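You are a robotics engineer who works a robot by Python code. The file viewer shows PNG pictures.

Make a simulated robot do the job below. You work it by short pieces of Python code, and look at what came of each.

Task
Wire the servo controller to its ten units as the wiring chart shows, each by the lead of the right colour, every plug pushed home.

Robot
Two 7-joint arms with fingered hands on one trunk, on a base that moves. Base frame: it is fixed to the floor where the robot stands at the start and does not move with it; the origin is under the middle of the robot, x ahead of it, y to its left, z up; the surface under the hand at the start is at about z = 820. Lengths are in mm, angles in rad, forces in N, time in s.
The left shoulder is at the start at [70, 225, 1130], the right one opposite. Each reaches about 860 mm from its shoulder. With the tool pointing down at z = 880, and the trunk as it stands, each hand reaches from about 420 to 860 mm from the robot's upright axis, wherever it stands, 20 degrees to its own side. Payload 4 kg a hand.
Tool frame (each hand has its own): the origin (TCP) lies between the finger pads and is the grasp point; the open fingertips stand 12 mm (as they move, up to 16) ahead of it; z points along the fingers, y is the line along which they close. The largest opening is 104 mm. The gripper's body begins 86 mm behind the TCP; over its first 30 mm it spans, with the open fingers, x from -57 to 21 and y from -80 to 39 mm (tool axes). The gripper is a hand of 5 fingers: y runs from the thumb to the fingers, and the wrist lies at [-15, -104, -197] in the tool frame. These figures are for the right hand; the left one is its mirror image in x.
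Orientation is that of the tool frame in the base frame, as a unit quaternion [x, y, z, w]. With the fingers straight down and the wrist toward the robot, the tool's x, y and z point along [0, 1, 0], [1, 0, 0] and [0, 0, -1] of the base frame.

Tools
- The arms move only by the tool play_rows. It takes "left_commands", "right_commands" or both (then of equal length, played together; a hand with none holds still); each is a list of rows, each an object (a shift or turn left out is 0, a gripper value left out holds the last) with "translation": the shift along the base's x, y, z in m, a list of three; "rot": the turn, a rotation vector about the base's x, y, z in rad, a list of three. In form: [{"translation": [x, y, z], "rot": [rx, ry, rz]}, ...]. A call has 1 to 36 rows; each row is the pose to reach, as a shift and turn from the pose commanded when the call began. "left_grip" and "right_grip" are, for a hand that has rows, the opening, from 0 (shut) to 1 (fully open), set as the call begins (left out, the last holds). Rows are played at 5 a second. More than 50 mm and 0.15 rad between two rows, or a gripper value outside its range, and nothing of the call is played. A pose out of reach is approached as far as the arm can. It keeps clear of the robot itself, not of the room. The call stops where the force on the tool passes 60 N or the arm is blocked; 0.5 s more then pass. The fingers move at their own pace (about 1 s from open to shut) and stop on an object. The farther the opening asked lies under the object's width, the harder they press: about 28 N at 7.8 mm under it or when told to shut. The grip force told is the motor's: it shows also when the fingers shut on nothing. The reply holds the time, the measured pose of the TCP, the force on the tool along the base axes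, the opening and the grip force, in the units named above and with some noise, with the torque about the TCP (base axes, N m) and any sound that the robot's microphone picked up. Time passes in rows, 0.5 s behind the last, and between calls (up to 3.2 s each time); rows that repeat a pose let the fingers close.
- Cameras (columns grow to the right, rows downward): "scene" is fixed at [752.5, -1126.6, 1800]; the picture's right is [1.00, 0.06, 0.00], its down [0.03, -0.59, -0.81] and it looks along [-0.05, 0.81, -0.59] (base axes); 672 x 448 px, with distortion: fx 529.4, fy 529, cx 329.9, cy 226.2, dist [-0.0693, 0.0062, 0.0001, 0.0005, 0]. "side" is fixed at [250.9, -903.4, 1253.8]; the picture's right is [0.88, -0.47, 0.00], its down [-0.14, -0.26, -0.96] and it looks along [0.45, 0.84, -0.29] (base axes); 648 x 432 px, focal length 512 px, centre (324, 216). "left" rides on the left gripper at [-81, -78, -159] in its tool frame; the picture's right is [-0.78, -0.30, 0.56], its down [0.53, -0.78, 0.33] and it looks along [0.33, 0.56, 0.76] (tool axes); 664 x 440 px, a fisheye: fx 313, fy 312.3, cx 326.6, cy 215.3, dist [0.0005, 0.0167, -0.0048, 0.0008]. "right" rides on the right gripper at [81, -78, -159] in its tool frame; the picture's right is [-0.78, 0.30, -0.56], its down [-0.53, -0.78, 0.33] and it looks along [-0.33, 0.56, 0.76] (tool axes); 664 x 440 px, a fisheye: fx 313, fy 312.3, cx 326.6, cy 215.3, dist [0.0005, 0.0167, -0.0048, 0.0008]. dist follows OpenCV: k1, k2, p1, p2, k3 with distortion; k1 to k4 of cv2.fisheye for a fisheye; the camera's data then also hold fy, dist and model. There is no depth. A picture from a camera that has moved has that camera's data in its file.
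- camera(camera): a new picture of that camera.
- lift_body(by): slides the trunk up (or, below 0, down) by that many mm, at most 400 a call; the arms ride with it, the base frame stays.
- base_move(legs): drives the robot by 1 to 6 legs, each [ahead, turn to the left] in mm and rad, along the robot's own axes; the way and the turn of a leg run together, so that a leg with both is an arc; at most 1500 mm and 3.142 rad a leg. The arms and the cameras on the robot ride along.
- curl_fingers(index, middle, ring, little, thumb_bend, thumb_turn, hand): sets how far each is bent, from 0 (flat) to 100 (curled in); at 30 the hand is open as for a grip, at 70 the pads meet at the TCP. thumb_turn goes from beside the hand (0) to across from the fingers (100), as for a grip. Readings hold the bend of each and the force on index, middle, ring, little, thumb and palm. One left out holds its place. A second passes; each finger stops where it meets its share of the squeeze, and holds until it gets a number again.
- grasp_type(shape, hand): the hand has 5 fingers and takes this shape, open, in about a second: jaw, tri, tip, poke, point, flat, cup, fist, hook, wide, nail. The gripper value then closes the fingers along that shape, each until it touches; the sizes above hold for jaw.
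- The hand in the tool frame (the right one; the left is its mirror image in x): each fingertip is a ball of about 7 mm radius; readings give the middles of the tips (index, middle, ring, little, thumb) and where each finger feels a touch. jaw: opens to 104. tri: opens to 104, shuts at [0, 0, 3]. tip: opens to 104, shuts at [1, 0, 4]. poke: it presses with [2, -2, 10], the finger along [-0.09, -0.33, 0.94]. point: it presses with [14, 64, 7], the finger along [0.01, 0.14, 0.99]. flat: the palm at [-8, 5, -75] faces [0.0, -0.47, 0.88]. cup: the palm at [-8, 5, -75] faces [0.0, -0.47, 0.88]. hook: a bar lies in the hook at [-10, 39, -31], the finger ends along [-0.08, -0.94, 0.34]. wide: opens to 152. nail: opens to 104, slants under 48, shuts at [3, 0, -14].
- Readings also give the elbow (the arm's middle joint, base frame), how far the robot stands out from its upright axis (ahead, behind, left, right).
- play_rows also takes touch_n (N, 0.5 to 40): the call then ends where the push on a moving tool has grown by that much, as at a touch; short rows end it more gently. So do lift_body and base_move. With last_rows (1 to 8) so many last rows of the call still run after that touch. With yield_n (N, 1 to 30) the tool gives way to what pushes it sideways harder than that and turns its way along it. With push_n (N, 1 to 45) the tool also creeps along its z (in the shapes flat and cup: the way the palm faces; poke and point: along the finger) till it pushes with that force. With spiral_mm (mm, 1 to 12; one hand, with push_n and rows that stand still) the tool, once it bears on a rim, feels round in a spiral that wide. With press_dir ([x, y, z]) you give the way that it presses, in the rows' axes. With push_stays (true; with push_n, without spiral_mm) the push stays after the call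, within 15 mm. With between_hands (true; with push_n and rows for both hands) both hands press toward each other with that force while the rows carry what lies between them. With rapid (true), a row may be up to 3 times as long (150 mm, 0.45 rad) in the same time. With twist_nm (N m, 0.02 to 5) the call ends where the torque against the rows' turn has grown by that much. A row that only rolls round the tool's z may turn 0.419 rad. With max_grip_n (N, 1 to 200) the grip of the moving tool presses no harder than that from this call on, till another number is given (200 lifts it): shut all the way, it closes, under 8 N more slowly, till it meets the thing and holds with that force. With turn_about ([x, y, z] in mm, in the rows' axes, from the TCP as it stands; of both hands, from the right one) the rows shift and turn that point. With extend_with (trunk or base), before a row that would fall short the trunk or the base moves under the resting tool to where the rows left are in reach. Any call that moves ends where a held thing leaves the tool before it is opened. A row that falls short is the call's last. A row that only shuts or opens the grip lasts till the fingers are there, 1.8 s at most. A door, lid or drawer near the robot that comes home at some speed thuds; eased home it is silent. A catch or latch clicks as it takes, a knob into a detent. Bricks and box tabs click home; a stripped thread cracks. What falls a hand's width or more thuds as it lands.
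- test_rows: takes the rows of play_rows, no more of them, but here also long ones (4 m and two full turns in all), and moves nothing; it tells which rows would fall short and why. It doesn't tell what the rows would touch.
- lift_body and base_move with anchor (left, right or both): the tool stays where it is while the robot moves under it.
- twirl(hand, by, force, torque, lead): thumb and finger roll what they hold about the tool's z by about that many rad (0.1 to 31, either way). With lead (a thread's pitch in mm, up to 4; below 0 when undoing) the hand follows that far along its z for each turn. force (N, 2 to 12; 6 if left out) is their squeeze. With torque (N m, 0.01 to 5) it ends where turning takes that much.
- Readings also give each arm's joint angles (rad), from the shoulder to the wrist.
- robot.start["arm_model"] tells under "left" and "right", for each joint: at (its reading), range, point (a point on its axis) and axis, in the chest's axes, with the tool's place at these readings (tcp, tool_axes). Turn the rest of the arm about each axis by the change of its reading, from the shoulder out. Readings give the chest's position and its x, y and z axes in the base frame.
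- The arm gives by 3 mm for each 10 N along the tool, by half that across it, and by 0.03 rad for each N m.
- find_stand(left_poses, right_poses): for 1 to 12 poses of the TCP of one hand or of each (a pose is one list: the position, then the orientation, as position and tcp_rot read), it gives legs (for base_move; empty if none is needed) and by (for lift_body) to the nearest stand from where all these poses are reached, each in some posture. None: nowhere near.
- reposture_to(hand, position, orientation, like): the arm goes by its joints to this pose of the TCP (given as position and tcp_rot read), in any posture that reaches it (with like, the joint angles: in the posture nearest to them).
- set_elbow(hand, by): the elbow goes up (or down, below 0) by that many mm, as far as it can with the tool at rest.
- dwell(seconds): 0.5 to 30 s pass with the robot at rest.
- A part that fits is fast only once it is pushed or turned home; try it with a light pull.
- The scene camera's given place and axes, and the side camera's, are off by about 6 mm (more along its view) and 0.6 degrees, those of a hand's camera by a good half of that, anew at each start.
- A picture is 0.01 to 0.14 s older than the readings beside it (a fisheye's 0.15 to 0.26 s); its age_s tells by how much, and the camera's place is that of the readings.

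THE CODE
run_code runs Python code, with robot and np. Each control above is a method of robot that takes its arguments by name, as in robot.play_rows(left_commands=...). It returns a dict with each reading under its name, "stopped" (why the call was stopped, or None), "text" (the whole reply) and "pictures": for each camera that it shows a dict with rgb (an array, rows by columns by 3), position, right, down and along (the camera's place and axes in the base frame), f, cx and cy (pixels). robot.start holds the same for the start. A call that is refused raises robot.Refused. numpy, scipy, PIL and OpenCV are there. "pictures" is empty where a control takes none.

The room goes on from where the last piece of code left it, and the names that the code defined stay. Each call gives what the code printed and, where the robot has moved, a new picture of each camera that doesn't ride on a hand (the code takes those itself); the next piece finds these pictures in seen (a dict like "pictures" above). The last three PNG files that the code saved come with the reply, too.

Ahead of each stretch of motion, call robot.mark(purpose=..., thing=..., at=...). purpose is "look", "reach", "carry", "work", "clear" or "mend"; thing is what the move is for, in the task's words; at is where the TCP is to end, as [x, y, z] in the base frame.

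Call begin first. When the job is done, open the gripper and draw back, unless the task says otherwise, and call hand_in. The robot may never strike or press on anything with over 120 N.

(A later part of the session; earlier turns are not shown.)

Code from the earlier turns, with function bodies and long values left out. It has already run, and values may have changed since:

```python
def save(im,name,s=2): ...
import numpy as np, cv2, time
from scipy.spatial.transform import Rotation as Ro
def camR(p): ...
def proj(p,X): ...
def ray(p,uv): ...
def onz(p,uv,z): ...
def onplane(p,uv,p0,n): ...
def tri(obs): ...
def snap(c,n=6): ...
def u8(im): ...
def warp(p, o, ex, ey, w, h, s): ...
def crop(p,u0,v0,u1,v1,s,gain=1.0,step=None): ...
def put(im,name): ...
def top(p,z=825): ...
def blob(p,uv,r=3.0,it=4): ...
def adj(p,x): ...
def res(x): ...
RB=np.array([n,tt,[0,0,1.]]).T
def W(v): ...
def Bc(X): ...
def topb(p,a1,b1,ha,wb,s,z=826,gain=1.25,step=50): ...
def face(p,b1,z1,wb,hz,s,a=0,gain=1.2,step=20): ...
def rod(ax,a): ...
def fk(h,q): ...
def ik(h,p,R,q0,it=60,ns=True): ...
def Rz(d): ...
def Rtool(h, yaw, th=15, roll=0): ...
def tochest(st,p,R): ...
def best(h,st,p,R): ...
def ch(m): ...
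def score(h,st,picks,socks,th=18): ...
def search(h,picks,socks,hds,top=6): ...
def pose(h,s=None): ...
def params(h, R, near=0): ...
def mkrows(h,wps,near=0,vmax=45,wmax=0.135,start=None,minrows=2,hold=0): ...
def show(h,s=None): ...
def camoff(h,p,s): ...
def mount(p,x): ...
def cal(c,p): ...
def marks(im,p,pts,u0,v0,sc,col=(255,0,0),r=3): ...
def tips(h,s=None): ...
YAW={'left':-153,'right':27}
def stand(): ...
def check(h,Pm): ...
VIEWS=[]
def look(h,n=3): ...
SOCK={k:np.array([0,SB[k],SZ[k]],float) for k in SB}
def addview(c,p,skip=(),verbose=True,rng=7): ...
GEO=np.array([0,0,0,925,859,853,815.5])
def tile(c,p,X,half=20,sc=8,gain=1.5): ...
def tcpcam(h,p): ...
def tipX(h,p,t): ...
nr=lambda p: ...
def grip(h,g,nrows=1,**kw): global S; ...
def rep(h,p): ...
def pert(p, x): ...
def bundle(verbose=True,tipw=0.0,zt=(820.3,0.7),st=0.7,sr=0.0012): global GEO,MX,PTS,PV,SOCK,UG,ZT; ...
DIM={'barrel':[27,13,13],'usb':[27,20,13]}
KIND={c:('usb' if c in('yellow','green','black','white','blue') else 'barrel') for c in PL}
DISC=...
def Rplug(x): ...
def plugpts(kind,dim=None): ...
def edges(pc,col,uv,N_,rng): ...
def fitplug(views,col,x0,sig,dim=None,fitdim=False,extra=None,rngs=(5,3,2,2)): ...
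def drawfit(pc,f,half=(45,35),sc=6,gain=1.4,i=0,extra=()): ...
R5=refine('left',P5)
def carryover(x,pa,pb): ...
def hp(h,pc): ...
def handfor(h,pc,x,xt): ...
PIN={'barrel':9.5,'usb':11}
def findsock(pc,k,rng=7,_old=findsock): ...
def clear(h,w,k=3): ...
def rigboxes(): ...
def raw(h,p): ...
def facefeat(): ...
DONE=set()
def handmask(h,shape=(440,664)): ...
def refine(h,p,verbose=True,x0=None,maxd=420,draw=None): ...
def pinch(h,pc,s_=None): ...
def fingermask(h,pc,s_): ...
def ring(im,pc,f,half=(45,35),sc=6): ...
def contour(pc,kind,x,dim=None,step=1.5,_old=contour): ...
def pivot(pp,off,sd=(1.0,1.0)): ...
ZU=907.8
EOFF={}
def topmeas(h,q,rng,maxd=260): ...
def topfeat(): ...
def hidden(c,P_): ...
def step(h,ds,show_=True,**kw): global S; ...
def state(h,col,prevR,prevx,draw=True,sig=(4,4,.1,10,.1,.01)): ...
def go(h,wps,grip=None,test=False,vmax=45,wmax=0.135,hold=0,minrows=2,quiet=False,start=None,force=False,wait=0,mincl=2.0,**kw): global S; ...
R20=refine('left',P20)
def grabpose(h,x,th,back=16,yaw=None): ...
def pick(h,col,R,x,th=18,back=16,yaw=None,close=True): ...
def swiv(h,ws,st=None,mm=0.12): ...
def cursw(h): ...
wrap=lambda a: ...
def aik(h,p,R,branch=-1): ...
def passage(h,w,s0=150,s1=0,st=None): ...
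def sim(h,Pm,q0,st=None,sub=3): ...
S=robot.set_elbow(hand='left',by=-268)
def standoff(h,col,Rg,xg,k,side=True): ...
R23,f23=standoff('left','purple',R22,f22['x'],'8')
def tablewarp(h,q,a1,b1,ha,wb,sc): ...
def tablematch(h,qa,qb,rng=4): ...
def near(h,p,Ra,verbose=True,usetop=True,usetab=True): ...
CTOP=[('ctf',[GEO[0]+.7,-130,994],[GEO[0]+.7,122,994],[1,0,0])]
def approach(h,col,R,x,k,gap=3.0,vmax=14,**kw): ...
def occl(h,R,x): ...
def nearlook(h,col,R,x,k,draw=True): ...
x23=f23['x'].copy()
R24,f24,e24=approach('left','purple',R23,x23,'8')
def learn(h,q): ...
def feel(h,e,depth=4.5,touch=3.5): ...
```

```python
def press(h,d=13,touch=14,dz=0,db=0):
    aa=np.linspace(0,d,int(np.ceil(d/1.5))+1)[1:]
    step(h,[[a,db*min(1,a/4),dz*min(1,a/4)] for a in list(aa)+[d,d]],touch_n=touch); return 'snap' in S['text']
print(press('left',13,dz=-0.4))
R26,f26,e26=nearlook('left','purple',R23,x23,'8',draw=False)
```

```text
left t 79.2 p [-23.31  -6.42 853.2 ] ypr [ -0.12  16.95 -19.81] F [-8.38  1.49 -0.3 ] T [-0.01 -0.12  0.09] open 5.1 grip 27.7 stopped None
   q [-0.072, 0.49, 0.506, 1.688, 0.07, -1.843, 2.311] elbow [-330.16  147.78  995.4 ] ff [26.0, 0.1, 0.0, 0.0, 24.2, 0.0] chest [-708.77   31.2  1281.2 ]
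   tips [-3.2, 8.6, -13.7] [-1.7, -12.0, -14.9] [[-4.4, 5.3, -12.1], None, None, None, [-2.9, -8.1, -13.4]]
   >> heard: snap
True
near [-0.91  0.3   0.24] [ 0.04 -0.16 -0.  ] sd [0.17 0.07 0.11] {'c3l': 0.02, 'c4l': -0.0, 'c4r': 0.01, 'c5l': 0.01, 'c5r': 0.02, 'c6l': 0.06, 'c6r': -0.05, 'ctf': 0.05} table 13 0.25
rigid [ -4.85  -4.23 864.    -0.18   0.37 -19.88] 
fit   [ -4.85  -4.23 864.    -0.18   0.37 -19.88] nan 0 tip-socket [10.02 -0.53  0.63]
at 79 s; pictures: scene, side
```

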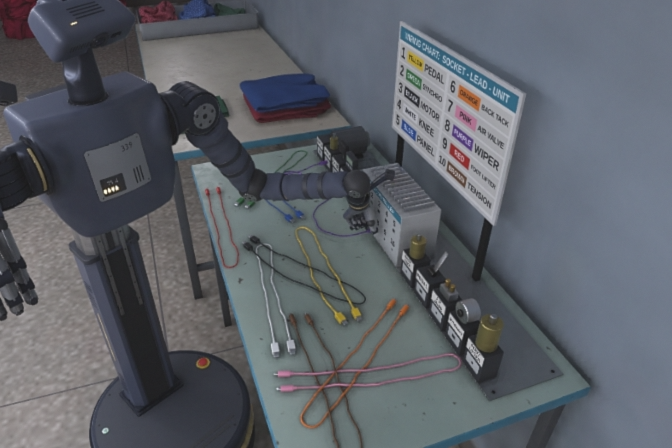

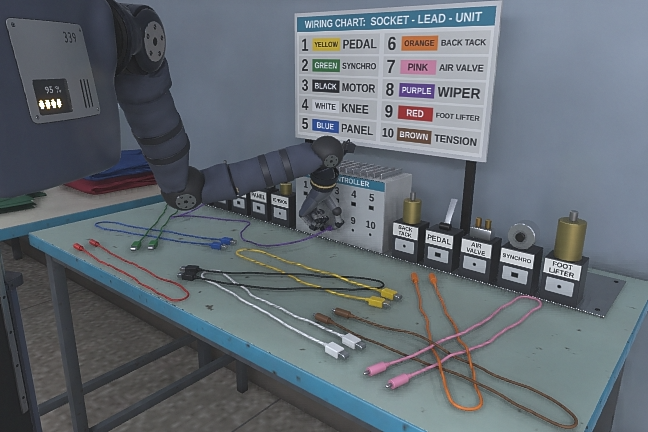

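```python
def pull(h):
    F=(np.array(S[h+'_wrist_force'])@RB)[0]; p0=pose(h)[0]
    step(h,[[-a,0,0] for a in np.r_[np.arange(1,9)*1.25,10,10]],touch_n=float(np.clip(-F+1.8,2,20))); F1=(np.array(S[h+'_wrist_force'])@RB)[0]
    print('pull: force',round(F,1),'->',round(F1,1),'moved',pose(h)[0]-p0)
robot.mark(purpose='work',thing='light pull on the purple plug in socket 8',at=W([-26,-6,853]).tolist())
pull('left')
R27,f27,e27=nearlook('left','purple',R23,x23,'8',draw=False)
for hd in (20,35,50,65):
    st=(-707,31,hd,1280); print('heading',hd)
    for nm,w_ in [('orange',[-70,-280,814,33,15]),('pink',[-402,-405,814,165,15]),('brown',[-315,-238,814,90,15]),('red',[-420,426,814,87,15]),('green',[-328,327,814,220,15]),('black',[-360,105,814,112,15]),('6 off',[-86,97,851,0,15,20]),('TENS off',[-86,189,845,0,15,30]),('10 off',[-86,-104,851,0,15,0]),('3 off',[-86,-4,917,0,15,0]),('FOOT',[-21,-526,845,0,15,0])]:
        print('%9s'%nm,end=' '); swiv('right',[w_],st)
```

```text
left t 81.5 p [-25.96  -7.03 852.6 ] ypr [ -0.15  17.06 -19.83] F [ 5.11  0.01 -1.8 ] T [ 0.01  0.06 -0.07] open 3.8 grip 28.0 stopped None
   q [-0.08, 0.482, 0.508, 1.712, 0.066, -1.852, 2.313] elbow [-332.68  147.22  992.6 ] ff [23.9, 0.0, 0.0, 0.0, 23.9, 0.1] chest [-705.55   31.36 1282.1 ]
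   tips [-4.3, 8.1, -12.9] [-5.8, -11.9, -14.5] [[-5.4, 3.9, -11.2], None, None, None, [-5.0, -7.9, -12.5]]
pull: force -8.4 -> 5.1 moved [-2.65 -0.61 -0.6 ]
near [-0.36  1.39 -0.24] [-0.01 -0.14  0.06] sd [0.17 0.07 0.11] {'c3l': 0.01, 'c4l': -0.02, 'c4r': 0.01, 'c5l': -0.01, 'c5r': 0.02, 'c6l': 0.04, 'c6r': -0.08, 'ctf': 0.02} table 16 0.34
rigid [ -7.66  -4.65 864.59  -0.24   0.42 -19.91] 
fit   [ -7.66  -4.65 864.59  -0.24   0.42 -19.91] nan 0 tip-socket [ 7.21 -0.96  1.23]
heading 20
   orange [ -70. -280.  814.   33.] d 479 [(-125, -95, 'z', 1231, 1147, 'best', -115, 0.25), (-45, 130, 'z', 1010, 1243, 'best', 90, 0.85)]
     pink [-402. -405.  814.  165.] d 501 [(55, 100, 'z', 1038, 1162, 'best', 75, 0.38)]
    brown [-315. -238.  814.   90.] d 347 [(-95, -70, 'z', 1139, 1070, 'best', -80, 0.23), (10, 95, 'z', 968, 1139, 'best', 40, 0.39), (150, 150, 'z', 1263, 1263, 'best', 150, 0.39)]
      red [-420.  426.  814.   87.] d 593 []
    green [-328.  327.  814.  220.] d 633 [(75, 75, 'z', 1124, 1124, 'best', 75, 0.12)]
    black [-360.  105.  814.  112.] d 348 [(-29, 110, 'z', 986, 1180, 'best', -10, 0.4)]
    6 off [-86.  97. 851.   0.] d 548 [(-10, 65, 'z', 1016, 1102, 'best', 50, 0.25)]
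 TENS off [-86. 189. 845.   0.] d 580 [(-5, 59, 'z', 1039, 1102, 'best', 25, 0.37)]
   10 off [ -86. -104.  851.    0.] d 504 [(-20, 14, 'z', 989, 985, 'best', -10, 0.28), (75, 85, 'z', 1107, 1137, 'best', 80, 0.18)]
    3 off [-86.  -4. 917.   0.] d 517 [(-14, -14, 'z', 1015, 1015, 'best', -14, 0.13)]
     FOOT [ -21. -526.  845.    0.] d 600 [(-125, 145, 'z', 1210, 1235, 'best', -25, 0.81)]
heading 35
   orange [ -70. -280.  814.   33.] d 454 [(-119, 135, 'z', 1220, 1257, 'best', 45, 0.8)]
     pink [-402. -405.  814.  165.] d 519 [(-160, -160, 'z', 1282, 1282, 'best', -160, 0.13), (59, 85, 'z', 1054, 1119, 'best', 70, 0.25)]
    brown [-315. -238.  814.   90.] d 352 [(-35, -20, 'z', 992, 972, 'best', -25, 0.17), (35, 80, 'z', 992, 1097, 'best', 59, 0.31)]
      red [-420.  426.  814.   87.] d 554 [(25, 80, 'z', 1008, 1110, 'best', 55, 0.17)]
    green [-328.  327.  814.  220.] d 579 [(-10, 119, 'z', 1016, 1195, 'best', 80, 0.62)]
    black [-360.  105.  814.  112.] d 316 [(-29, 110, 'z', 1009, 1166, 'best', -14, 0.28)]
    6 off [-86.  97. 851.   0.] d 493 [(-25, 0, 'z', 999, 981, 'best', -14, 0.23), (45, 55, 'z', 1035, 1060, 'best', 50, 0.15)]
 TENS off [-86. 189. 845.   0.] d 524 [(-20, 45, 'z', 1007, 1046, 'best', -5, 0.27)]
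   10 off [ -86. -104.  851.    0.] d 456 [(-29, 10, 'z', 986, 963, 'best', -10, 0.31), (80, 80, 'z', 1118, 1118, 'best', 80, 0.14)]
    3 off [-86.  -4. 917.   0.] d 461 [(-25, -20, 'z', 1000, 993, 'best', -20, 0.17)]
     FOOT [ -21. -526.  845.    0.] d 587 [(-119, 150, 'z', 1209, 1251, 'best', -45, 0.91)]
heading 50
   orange [ -70. -280.  814.   33.] d 448 [(-180, -180, 'z', 1310, 1310, 'best', -180, 0.24), (-110, 95, 'z', 1192, 1147, 'best', 40, 0.67), (175, 175, 'z', 1309, 1309, 'best', 175, 0.17)]
     pink [-402. -405.  814.  165.] d 554 [(65, 80, 'z', 1075, 1110, 'best', 70, 0.18)]
    brown [-315. -238.  814.   90.] d 377 [(-10, 10, 'z', 956, 956, 'best', 0, 0.22), (75, 80, 'z', 1082, 1097, 'best', 75, 0.15)]
      red [-420.  426.  814.   87.] d 511 [(-5, 105, 'z', 972, 1175, 'best', 80, 0.34)]
    green [-328.  327.  814.  220.] d 527 [(-20, 125, 'z', 988, 1222, 'best', 80, 1.02)]
    black [-360.  105.  814.  112.] d 292 [(-14, 115, 'z', 1037, 1155, 'best', -10, 0.19)]
    6 off [-86.  97. 851.   0.] d 445 [(-130, -130, 'z', 1293, 1293, 'best', -130, 0.14), (-29, -5, 'z', 990, 963, 'best', -20, 0.25), (55, 55, 'z', 1048, 1048, 'best', 55, 0.14), (119, 125, 'z', 1264, 1279, 'best', 125, 0.16)]
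 TENS off [-86. 189. 845.   0.] d 473 [(-29, 45, 'z', 997, 1028, 'best', -14, 0.25), (110, 125, 'z', 1228, 1272, 'best', 125, 0.21)]
   10 off [ -86. -104.  851.    0.] d 420 [(-125, -90, 'z', 1263, 1150, 'best', -110, 0.28), (-40, 14, 'z', 998, 959, 'best', -10, 0.35), (80, 85, 'z', 1115, 1132, 'best', 85, 0.15)]
    3 off [-86.  -4. 917.   0.] d 414 [(-130, -125, 'z', 1327, 1312, 'best', -130, 0.16), (-29, -14, 'z', 993, 971, 'best', -25, 0.21)]
     FOOT [ -21. -526.  845.    0.] d 595 [(-175, -175, 'z', 1258, 1258, 'best', -175, 0.26), (-85, 110, 'z', 1141, 1188, 'best', -10, 0.85)]
heading 65
   orange [ -70. -280.  814.   33.] d 463 [(-170, -150, 'z', 1305, 1284, 'best', -160, 0.73), (-70, 80, 'z', 1071, 1101, 'best', -14, 0.58)]
     pink [-402. -405.  814.  165.] d 601 [(-145, -145, 'z', 1215, 1215, 'best', -145, 0.13), (70, 75, 'z', 1101, 1110, 'best', 70, 0.14)]
    brown [-315. -238.  814.   90.] d 415 [(-130, -100, 'z', 1245, 1161, 'best', -110, 0.38), (10, 25, 'z', 952, 966, 'best', 14, 0.21)]
      red [-420.  426.  814.   87.] d 464 [(-14, 85, 'z', 961, 1116, 'best', 0, 0.33)]
    green [-328.  327.  814.  220.] d 480 [(-5, 125, 'z', 960, 1231, 'best', 70, 0.94)]
    black [-360.  105.  814.  112.] d 282 [(35, 55, 'z', 1083, 1093, 'best', 40, 0.16), (90, 165, 'z', 1117, 1158, 'best', 100, 0.16)]
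    6 off [-86.  97. 851.   0.] d 410 [(-130, -75, 'z', 1296, 1108, 'best', -110, 0.31), (-55, 0, 'z', 1043, 954, 'best', -20, 0.27), (55, 59, 'z', 1043, 1058, 'best', 59, 0.16), (119, 119, 'z', 1267, 1267, 'best', 119, 0.15), (135, 155, 'z', 1310, 1351, 'best', 145, 0.15)]
 TENS off [-86. 189. 845.   0.] d 433 [(-130, -95, 'z', 1292, 1179, 'best', -119, 0.27), (-45, 50, 'z', 1018, 1031, 'best', -20, 0.27), (105, 119, 'z', 1214, 1263, 'best', 119, 0.24)]
   10 off [ -86. -104.  851.    0.] d 403 [(-180, -180, 'z', 1348, 1348, 'best', -180, 0.15), (-125, 95, 'z', 1263, 1166, 'best', -85, 0.46), (150, 175, 'z', 1321, 1347, 'best', 170, 0.29)]
    3 off [-86.  -4. 917.   0.] d 381 [(-180, -180, 'z', 1412, 1412, 'best', -180, 0.14), (-130, -10, 'z', 1330, 959, 'best', -110, 0.36), (145, 175, 'z', 1371, 1411, 'best', 175, 0.21)]
     FOOT [ -21. -526.  845.    0.] d 623 [(-140, -110, 'z', 1204, 1175, 'best', -125, 0.56), (-20, 115, 'z', 1087, 1180, 'best', 14, 0.56)]
at 81 s; pictures: scene, side
```

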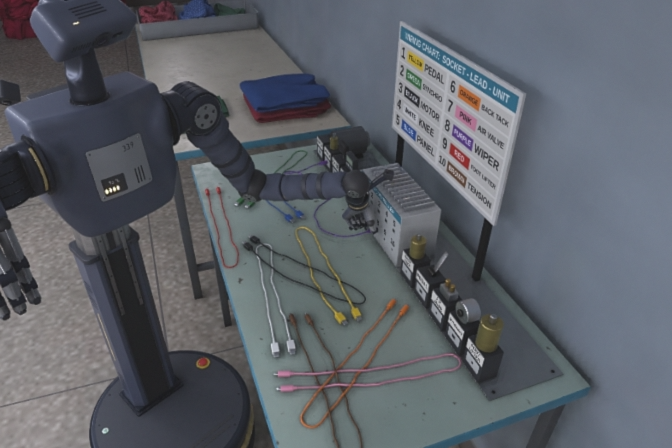

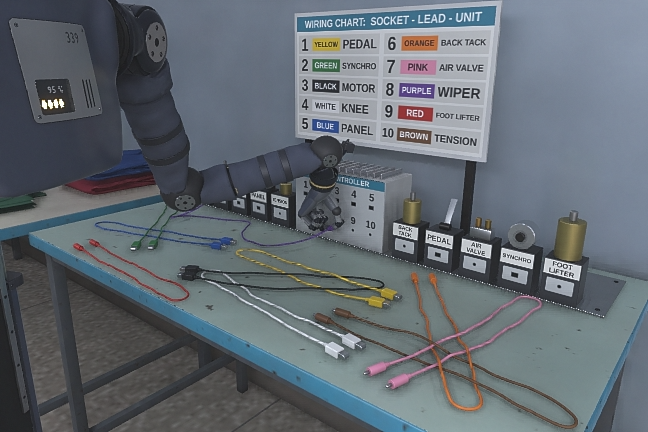

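```python
DONE.add('8')
def release(h,then=[],g=0.25,**kw):
    p,R=pose(h); e=params(h,R,YAW[h]); up=-R[:,2]; up[0]=0; up/=np.linalg.norm(up)
    w1=np.r_[p+up*20+[-2,0,0],e]; w2=np.r_[p+up*45+[-22,0,0],e]
    return go(h,[w1,w2]+then,grip=g,wait=2,**kw)
robot.mark(purpose='clear',thing='purple plug in socket 8',at=W([-170,-70,970]).tolist())
release('left',[[-170,-70,970,-35,15,0]],vmax=32,hold=2)
P=look('left'); R28=refine('left',P)
def seat(col,k,views):
    x0=np.r_[SOCK[k],0,0,0]; f=fitplug([(v,handmask(v['h']) if 'h' in v else None,1) for v in views],col,x0,[3,.3,.3,1,1,.01],rngs=(3,2,2)); print('seat',col,k,'gap',round(SOCK[k][0]-f['x'][0],2),f['x'][3:],f['n'],round(f['rms'],2)); return f
f=seat('purple','8',[R28]); Ps=cal('side',snap('side',3))
put(np.hstack([drawfit(R28,f,(40,30),7),drawfit(Ps,f,(14,15),14,1.4,None)]),'b.png')
```

```text
left t 86.5 p [-168.92  -69.24  970.2 ] ypr [-35.07  14.6   -0.31] F [-0.79  0.44  0.6 ] T [-0.02  0.01  0.01] open 27.0 grip 0.0 stopped None
   q [0.511, 1.351, -0.916, 2.302, 0.824, -2.016, 3.007] elbow [-163.16  167.85 1211.8 ] ff [0.0, 0.0, 0.0, 0.1, 0.1, 0.1] chest [-708.65   30.72 1282.8 ]
refine n 315 ['1', '10', '2', '3', '4', '5', '6', '7', '9', 'BACK', 'PEDAL', 'ctrl'] [0.31 0.26 0.72] [-0.08 -0.03  0.01] sd [0.32 0.31 0.21] med 0.14 bias [ 0.12 -0.12]
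seat purple 8 gap 1.17 [1.62 0.74 0.  ] 29 0.3
at 87 s; pictures: scene, side, b.png
```

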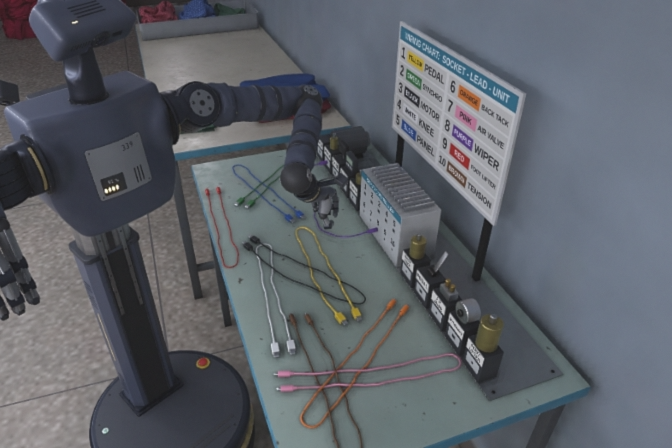

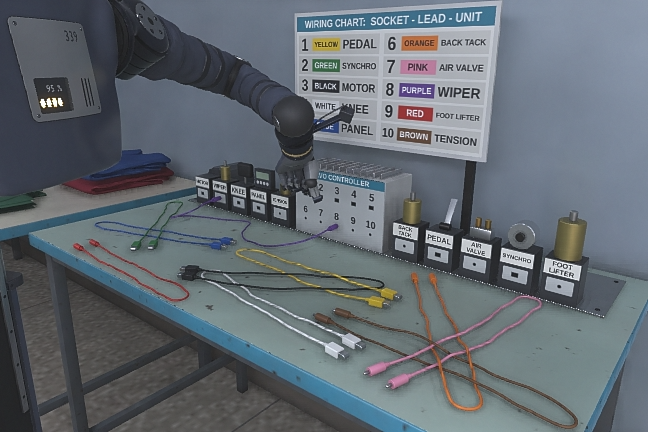

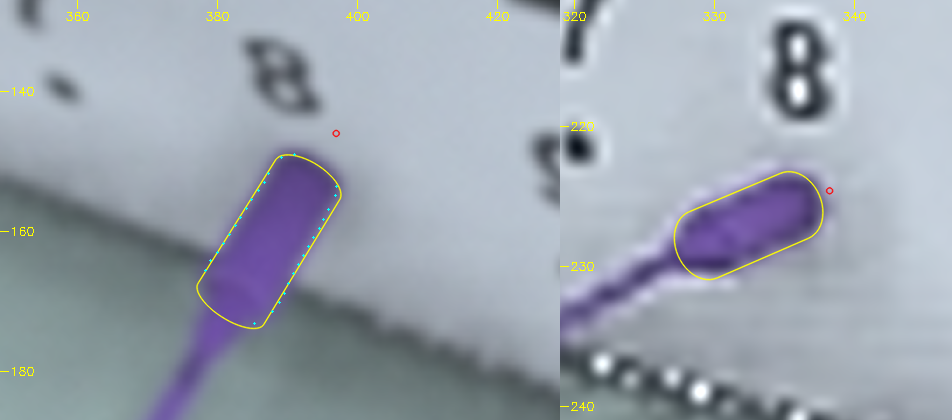

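```python
Ps=cal('side',snap('side',12)); Pc=cal('scene',snap('scene',12)); R28=refine('left',look('left',8))
for k in ('8','WIPER'):
    for nm,v in (('side',Ps),('scene',Pc),('hand',R28)):
        uv=proj(v,W(SOCK[k]))
        if 5<uv[0]<640 and 5<uv[1]<430:
            try: print(nm,end=' '); seat('purple',k,[v])
            except Exception as e: print('x')
def axisprof(v,k,col,zoff=0):
    aa=np.arange(-50,10,.25); X=SOCK[k]+np.stack([aa,0*aa,0*aa+zoff],1); Q=proj(v,W(X)).astype(np.float32)
    return aa,cv2.remap((v['rgb'].astype(np.float32)@np.array(DISC[col],np.float32)),Q[None,:,0],Q[None,:,1],cv2.INTER_CUBIC)[0]
put(np.hstack([topb(R28,15,25,70,60,9,SOCK['8'][2],1.3,10),topb(R5,-100,95,70,60,9,ZT+6.2,1.3,10)]),'a.png')
print(Bc(R28['position']))
```

```text
refine n 315 ['1', '10', '2', '3', '4', '5', '6', '7', '9', 'BACK', 'PEDAL', 'ctrl'] [0.32 0.29 0.72] [-0.08 -0.03  0.01] sd [0.32 0.31 0.21] med 0.14 bias [ 0.12 -0.12]
side seat purple 8 gap 1.17 [ 0.33  0.19 -0.  ] 16 0.38
scene seat purple 8 gap 2.91 [0.58 0.69 0.  ] 15 0.24
hand seat purple 8 gap 1.16 [1.59 0.72 0.  ] 29 0.29
side seat purple WIPER gap 3.54 [ 0.18  0.49 -0.  ] 15 0.19
scene seat purple WIPER gap 2.43 [ 0.07  0.14 -0.  ] 11 0.32
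hand seat purple WIPER gap -0.53 [ 0.06  0.15 -0.  ] 15 0.27
[-179.35 -157.04 1145.15]
at 87 s; pictures: a.png
```

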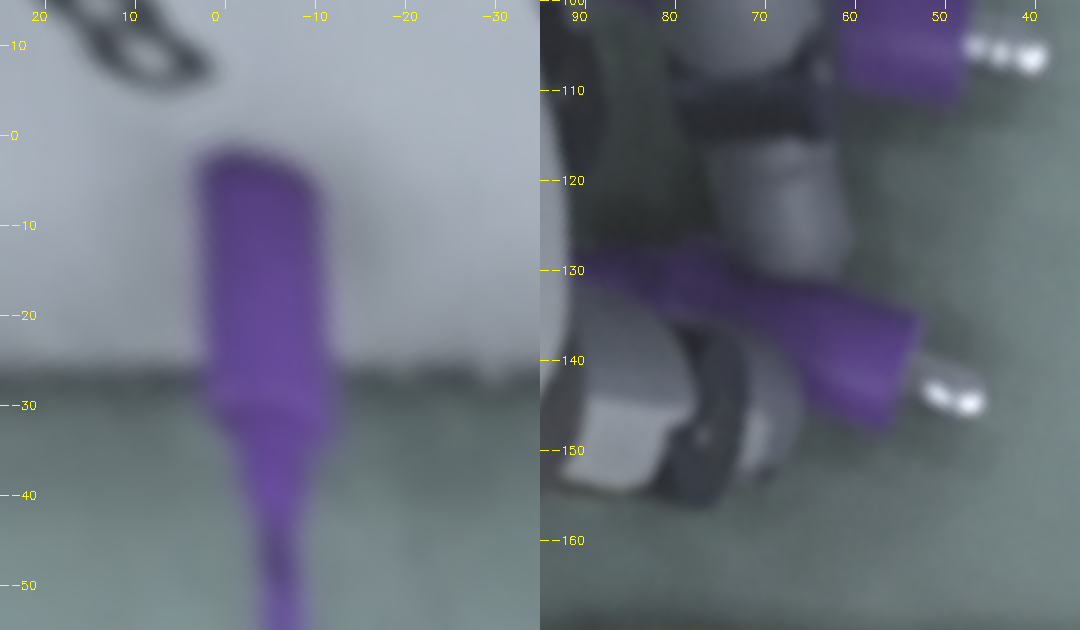

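```python
st0=stand(); print(st0); HD_R=23.0; stR=(st0[0],st0[1],HD_R,st0[3])
wt=np.array([-140,-280,975,33,15,0]); pc_,Rc_=tochest(stR,wt[:3],Rtool('right',*wt[3:]))
Q,m,el,d,wr=aik('right',pc_,Rc_); 
for s_ in (0,20,40,60,80): i=36+s_//5; print(s_,Q[i],round(m[i],2),el[i]+[0,0,st0[3]])
like=Q[36+20//5]
pb=np.array([st0[0],st0[1],st0[3]])+Rz(st0[2])@pc_; Rb=Rz(st0[2])@Rc_; print(pb)
robot.mark(purpose='reach',thing='orange lead',at=W([-82,-270,815]).tolist())
S=robot.grasp_type(shape='nail',hand='right')
try:
    S=robot.reposture_to(hand='right',position=W(pb).tolist(),orientation=Ro.from_matrix(RB@Rb).as_quat().tolist(),like=like.tolist()); show('right')
except robot.Refused as e: print('refused',e)
```

```text
(np.float64(-708.6496608046676), np.float64(30.715469579487653), np.float64(-63.10333279675424), np.float64(1282.8))
0 [ 0.14  0.11  0.65  2.16 -0.26 -1.68  0.71] 0.32 [ 131.04 -272.01  961.44]
20 [-0.03  0.36  0.5   2.16 -0.06 -1.74  1.03] 0.27 [  79.03 -349.45  976.75]
40 [-0.17  0.63  0.39  2.16  0.14 -1.72  1.35] 0.28 [  42.67 -424.74 1020.86]
60 [-0.32  0.91  0.31  2.16  0.32 -1.65  1.66] 0.35 [  26.32 -488.8  1088.43]
80 [-0.49  1.19  0.28  2.16  0.48 -1.53  1.95] 0.35 [  31.98 -533.9  1171.32]
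[-980.   -557.73  975.  ]
right t 93.3 p [-979.61 -557.47  974.7 ] ypr [-53.13  15.16   0.28] F [0.58 0.08 0.3 ] T [ 0.03 -0.   -0.03] open 104.0 grip 0.0 stopped None
   q [-0.086, 0.463, 0.466, 2.159, 0.024, -1.738, 1.15] elbow [-1019.73  -197.84   990.1 ] ff [0.0, 0.0, 0.1, 0.0, 0.0, 0.0] chest [-707.94   30.85 1281.9 ]
at 93 s; pictures: scene, side
```

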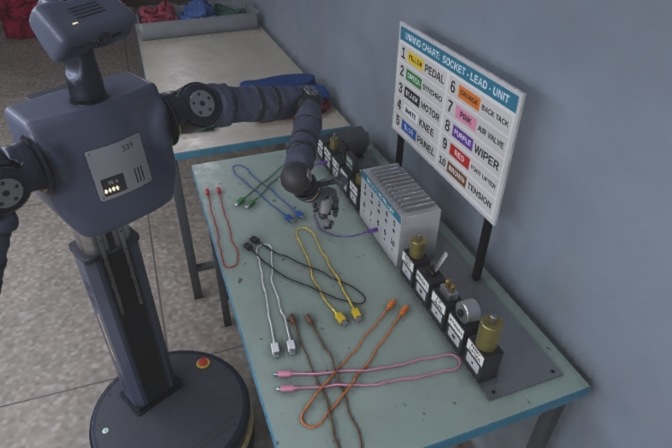

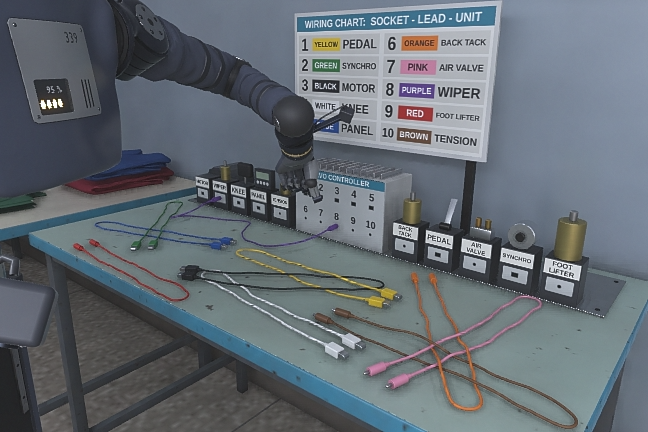

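```python
S=robot.base_move(legs=[[0,float(np.radians(HD_R-stand()[2]))]]); show('right'); show('left'); print(stand(),S['stopped'])
YAW['right']=33; YAW['left']=51
P=look('right'); R29=refine('right',P)
put(marks(crop(R29,0,0,664,440,1.8,1.4),R29,[W(v) for v in SOCK.values()],0,0,1.8),'a.png')
put(topb(R29,0,-150,230,330,3.5,ZT+6,1.5,20),'b.png')
```

```text
right t 97.4 p [-121.78 -245.66  975.3 ] ypr [36.53 15.09  0.24] F [-0.45  0.73  0.  ] T [-0.01  0.    0.05] open 104.0 grip 0.1 stopped None
   q [-0.086, 0.463, 0.463, 2.161, 0.021, -1.74, 1.148] elbow [-478.28 -281.46  988.6 ] ff [0.0, 0.1, 0.0, 0.0, 0.0, 0.0] chest [-707.77   30.99 1281.9 ]
left t 97.4 p [-602.23  568.79  969.3 ] ypr [54.37 14.5  -0.28] F [-0.52 -0.21  1.  ] T [-0.01 -0.01  0.01] open 27.0 grip 0.0 stopped None
   q [0.513, 1.354, -0.915, 2.306, 0.827, -2.016, 3.007] elbow [-838.5   574.42 1214.2 ] ff [0.0, 0.0, 0.0, 0.1, 0.1, 0.0] chest [-707.77   30.99 1281.9 ]
(np.float64(-707.7709119348921), np.float64(30.994396852927117), np.float64(26.347923928536332), np.float64(1281.9)) None
refine n 346 ['10', '4', '5', '9', 'AIR', 'BACK', 'PEDAL', 'SYNCHRO', 'ctrl'] [ 2.6  -1.56 -1.64] [ 0.03 -0.12 -0.3 ] sd [0.32 0.33 0.21] med 0.18 bias [ 0.09 -0.02]
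at 97 s; pictures: scene, side, a.png, b.png
```

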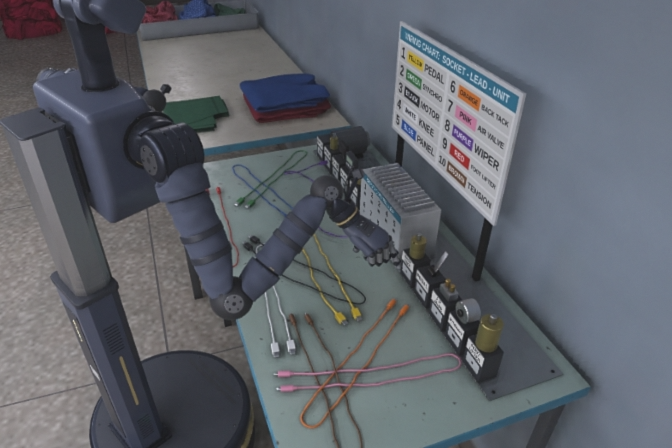

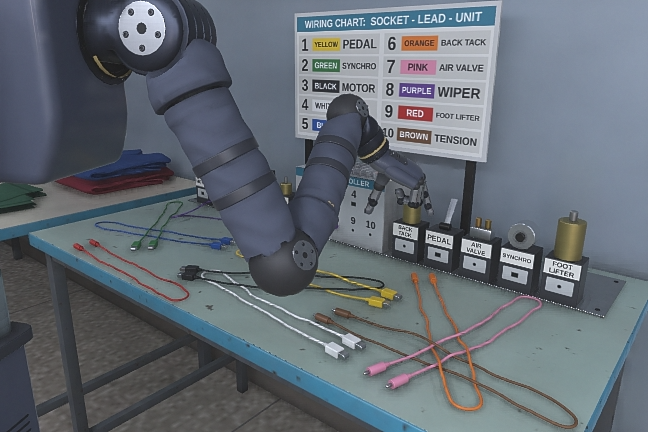

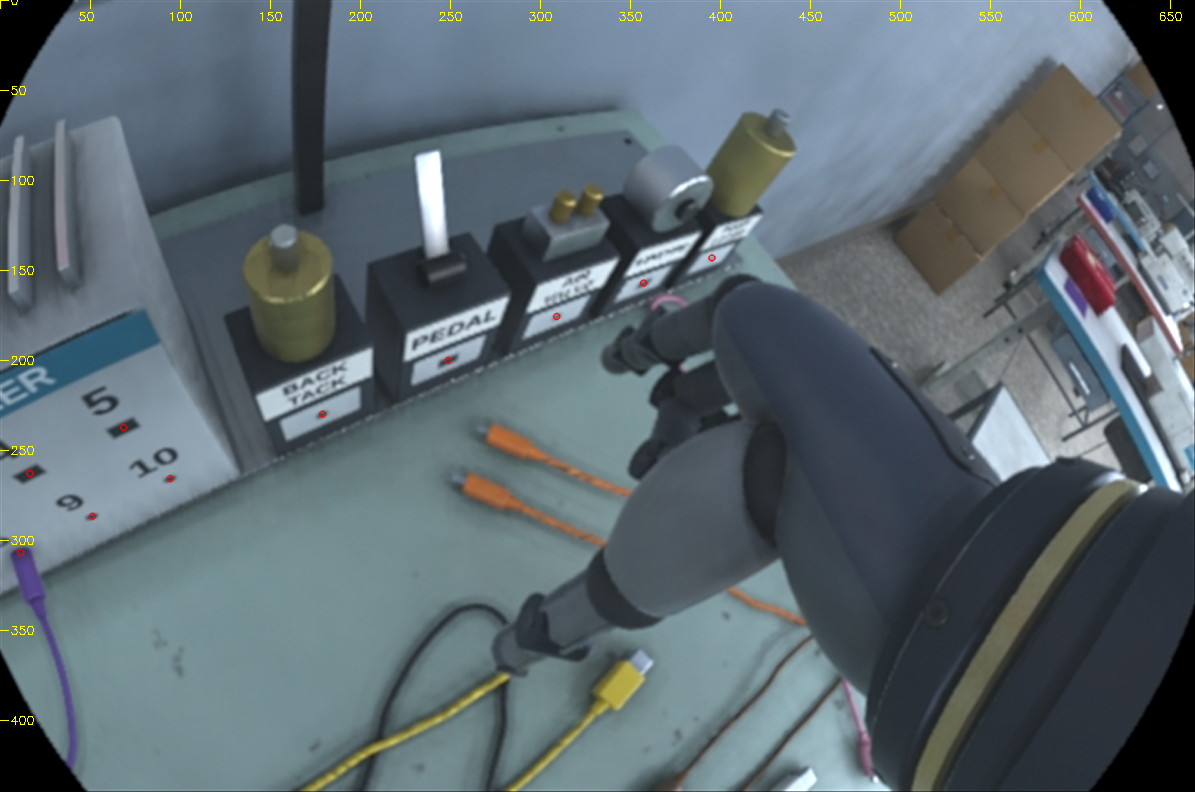

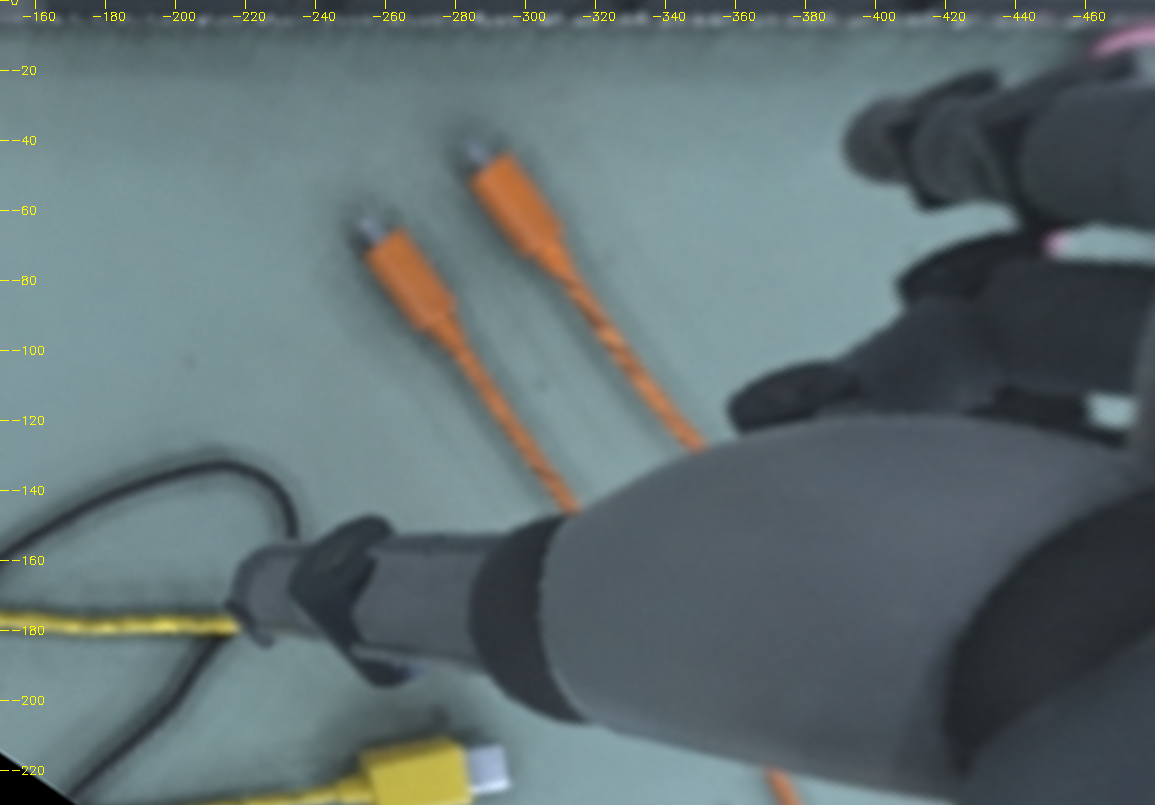

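```python
def onbench(R,col,a,b,yaw,h=None,rngs=(6,4,2,2),mask=None):
    kind=KIND[col]; m=handmask(h) if (h and mask is None) else mask
    f=fitplug([(R,m,1)],col,[a,b,ZT+DIM[kind][2]/2,yaw,0,0],[5,5,.01,10,.01,.01],rngs=rngs); print(col,f['x'][:4],round(f['rms'],2),f['n']); return f
fo1=onbench(R29,'orange',-69.5,-260,34,'right'); fo2=onbench(R29,'orange',-47.5,-290,33,'right')
def nudge(h,x,x2,th=15,via=[],op=0.72,back=15,extra=0,test=False,**kw):
    Rp=Rplug(x); c=x[:3]+Rp@[-back,0,0]; d=Rp.T@(x2[:3]+Rplug(x2)@[-13,0,0]-c); side=np.sign(d[1]); half=op*52+6
    R=Rtool(h,x[3],th); p=c-R@[0,0,3.5]; p[2]=ZT+13.2+2.5
    ins=p+Rp@[0,d[1]/2-side*half,0]; end=p+Rp@[0,side*extra,0]; e=[x[3],th,0]
    print('gap centre',d[1]/2,'in',ins,'end',end)
    go(h,via+[np.r_[ins+[0,0,28],e],np.r_[ins+[0,0,3],e]],grip=op,test=test,**kw)
    if test: return
    go(h,[np.r_[ins+(end-ins)*.15,e],np.r_[end,e]],vmax=8,hold=2,quiet=True); show(h)
nudge('right',fo1['x'],fo2['x'],start=hp('right',R29))
print(S['right_fingertips'])
P=look('right'); R30=refine('right',P)
put(marks(crop(R30,230,150,430,370,4.5,1.6),cal('right',P),list(tips('right')),230,150,4.5),'a.png')
```

```text
orange [ -68.94 -258.85  825.57   36.39] 0.13 32
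orange [ -47.63 -289.18  825.57   36.21] 0.1 21
gap centre -18.510013714337784 in [ -96.54 -248.22  835.07] end [ -81.75 -268.29  835.07]
right t 98.9 p [ -96.06 -246.48  839.3 ] ypr [36.53 15.09  0.24] F [-0.05  0.13  0.2 ] T [0.   0.   0.01] open 72.3 grip 0.1 stopped None
   q [-0.136, 0.356, 0.363, 1.813, -0.105, -1.312, 1.244] elbow [-509.98 -258.89  977.1 ] ff [0.1, 0.1, 0.0, 0.1, 0.1, 0.0] chest [-707.72   30.86 1282.  ]
right t 100.6 p [ -84.07 -268.4   835.  ] ypr [36.49 14.77 -0.1 ] F [ 0.01 -0.22 -0.4 ] T [-0.02  0.01  0.01] open 71.6 grip 0.0 stopped None
   q [-0.12, 0.389, 0.391, 1.751, -0.073, -1.274, 1.216] elbow [-503.67 -265.26  979.5 ] ff [0.1, 0.1, 0.0, 0.0, 0.0, 0.0] chest [-707.49   30.88 1282.  ]
[[0.0, 44.2, 4.0], [-9.2, -3.7, -47.6], [-25.3, -6.9, -55.9], [-36.2, -8.0, -62.4], [0.0, -45.7, 2.3]]
refine n 386 ['10', 'AIR', 'BACK', 'FOOT', 'PEDAL', 'SYNCHRO', 'ctrl'] [ 1.51 -1.07 -2.09] [ 0.16 -0.04  0.1 ] sd [0.18 0.15 0.13] med 0.19 bias [-0.06 -0.01]
at 101 s; pictures: scene, side, a.png
```

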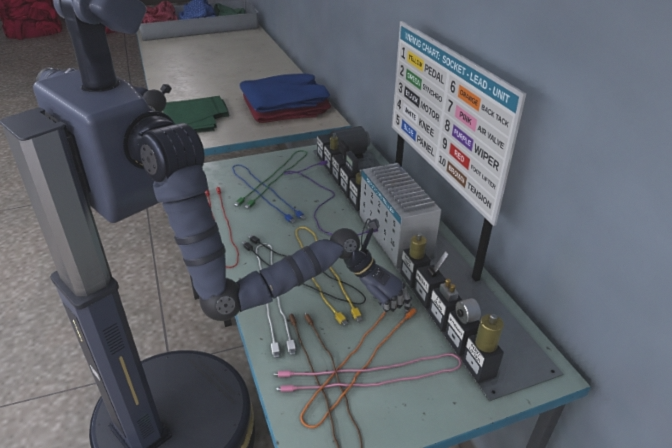

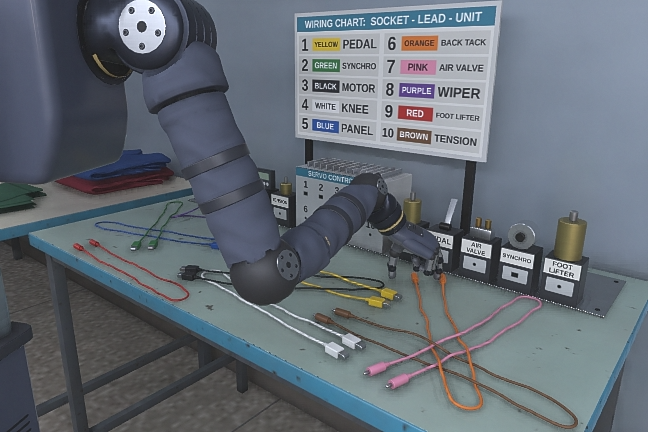

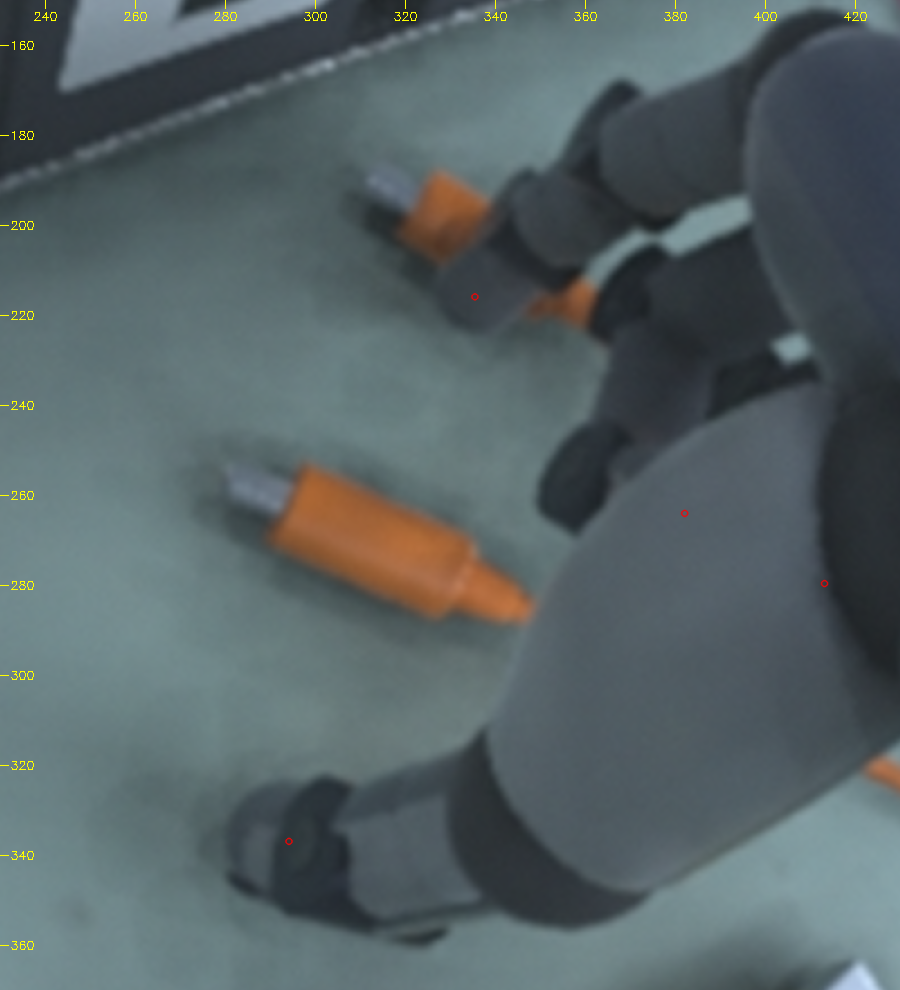

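```python
OPEN={'barrel':0.25,'usb':0.31}
def pick(h,col,R,x,th=15,back=16,yaw=None,close=True,wait=0):
    w=grabpose(h,x,th,back,yaw); st=hp(h,R); print('grab',w,clear(h,w,2))
    go(h,[w+[0,0,max(8,min(14,st[0][2]-w[2]-8)),0,0,0],w-[0,0,5,0,0,0]],start=st,vmax=5,wmax=0.05,touch_n=3,wait=wait,grip=OPEN[KIND[col]] if wait else None,quiet=True)
    print('   at',pose(h)[0],'tips',S[h+'_fingertips'][0],S[h+'_fingertips'][4],S.get(h+'_touch'))
    if abs(pose(h)[0][2]-w[2])>4 or not S['stopped']: raise RuntimeError('touch at an unexpected height')
    if close: return shut(h,col,x)
def shut(h,col,x):
    global S
    S=robot.play_rows(**{h+'_commands':[dict(translation=[0,0,0])],h+'_grip':0.0},max_grip_n=6,push_n=3)
    grip(h,0.0,nrows=5,max_grip_n=200,push_n=3)
    P=look(h); R=refine(h,P); kind=KIND[col]
    f=fitplug([(R,fingermask(h,R,S),1)],col,x,[5,5,.01,10,.01,.01]); print('held',f['x'],round(f['rms'],2),f['n'],'pinch in plug',Rplug(f['x']).T@(pinch(h,R)-f['x'][:3]))
    put(ring(drawfit(R,f,(50,40),6,gain=1.7),R,f,(50,40),6),'a.png'); return R,f
f=onbench(R30,'orange',-69,-259,36,mask=fingermask('right',R30,dict(S,right_shape='tip'))); print(f['dim'])
fd=fitplug([(R30,None,1)],'orange',f['x'],[5,5,.01,10,.01,.01],fitdim=True); print(fd['x'],fd['dim'])
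Rg,fg=pick('right','orange',R30,f['x'],wait=3)
```

```text
orange [ -69.33 -259.68  825.57   36.18] 0.22 56
[26.65 12.4  12.4 ]
[ -69.4  -259.73  825.57   36.19   -0.     -0.  ] [25.68 12.65 12.65]
grab [ -80.85 -269.59  813.89   36.18   15.      0.  ] [(50.4, 'idxPIP', 'PEDAL'), (54.5, 'idxMCP', 'PEDAL')]
   >> stopped in row 11 (right hand): the force on the tool changed by as much as was asked; the commanded pose now lies on the row's line, as far along as the tool got
   at [ -82.81 -269.8   813.4 ] tips [2.0, 21.1, -14.5] [2.1, -21.3, -15.2] [None, None, None, None, [-1.9, -23.5, -6.9]]
right t 107.1 p [ -81.99 -268.63  811.9 ] ypr [36.11 14.82 -0.21] F [-1.33  0.45  2.3 ] T [ 0.02 -0.01 -0.01] open 6.0 grip 27.9 stopped None
   q [-0.115, 0.37, 0.382, 1.681, -0.103, -1.203, 1.234] elbow [-506.85 -260.98  975.8 ] ff [24.9, 0.0, 0.0, 0.0, 26.5, 0.0] chest [-708.18   31.06 1282.  ]
   tips [3.8, 7.6, -13.8] [2.8, -12.4, -16.1] [[4.2, 5.7, -13.8], None, None, None, [3.2, -8.0, -15.0]]
refine n 380 ['AIR', 'BACK', 'FOOT', 'PEDAL', 'SYNCHRO', 'ctrl'] [ 1.05 -0.43 -1.15] [ 0.16 -0.02  0.1 ] sd [0.16 0.11 0.12] med 0.18 bias [-0.12  0.01]
held [ -69.44 -259.29  825.57   38.55   -0.     -0.  ] 0.31 24 pinch in plug [-15.56   0.9    1.42]
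at 107 s; pictures: scene, side, a.png
```

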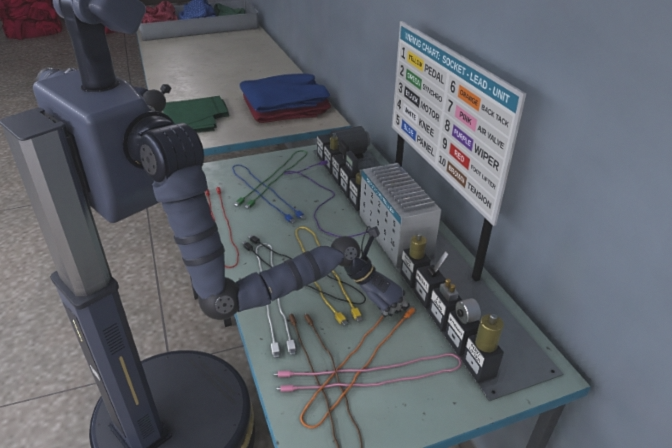

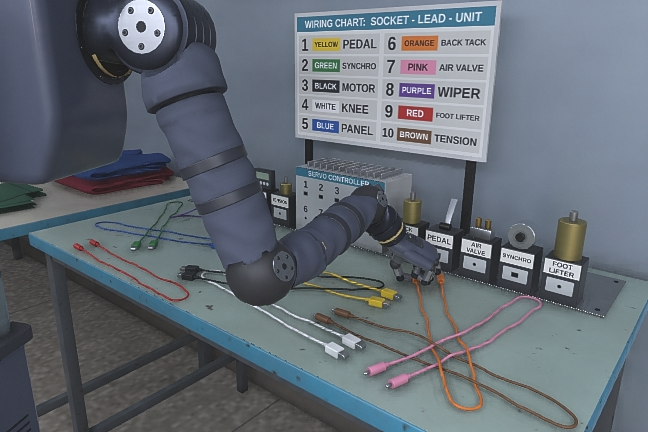

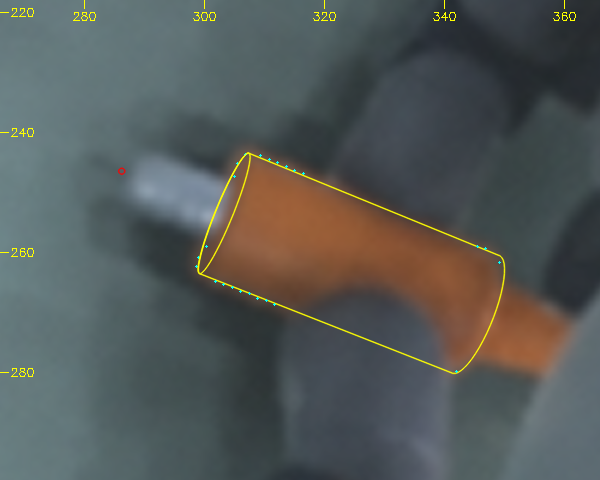

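```python
def toolwarp(h,pc,xp,sc=6):
    p,R=hp(h,pc); o=p+R@[xp,-65,-70]
    im=u8(warp(pc,W(o),RB@R[:,1],RB@R[:,2],125,75,sc)*1.9).copy()
    for y in range(-60,61,10): x=int((y+65)*sc); cv2.line(im,(x,0),(x,8),(255,255,0),1); cv2.putText(im,str(y),(x-10,20),0,.4,(255,255,0),1)
    for z in range(-60,1,10): y=int((z+70)*sc); cv2.line(im,(0,y),(8,y),(255,255,0),1); cv2.putText(im,str(z),(10,y+4),0,.4,(255,255,0),1)
    return im
put(np.vstack([np.hstack([toolwarp('left',R23,-4,5),toolwarp('left',R20,-3,5)]),np.hstack([toolwarp('left',R23,-12,5),toolwarp('left',R20,-11,5)])]),'a.png')
```

```text
at 107 s; pictures: a.png
```

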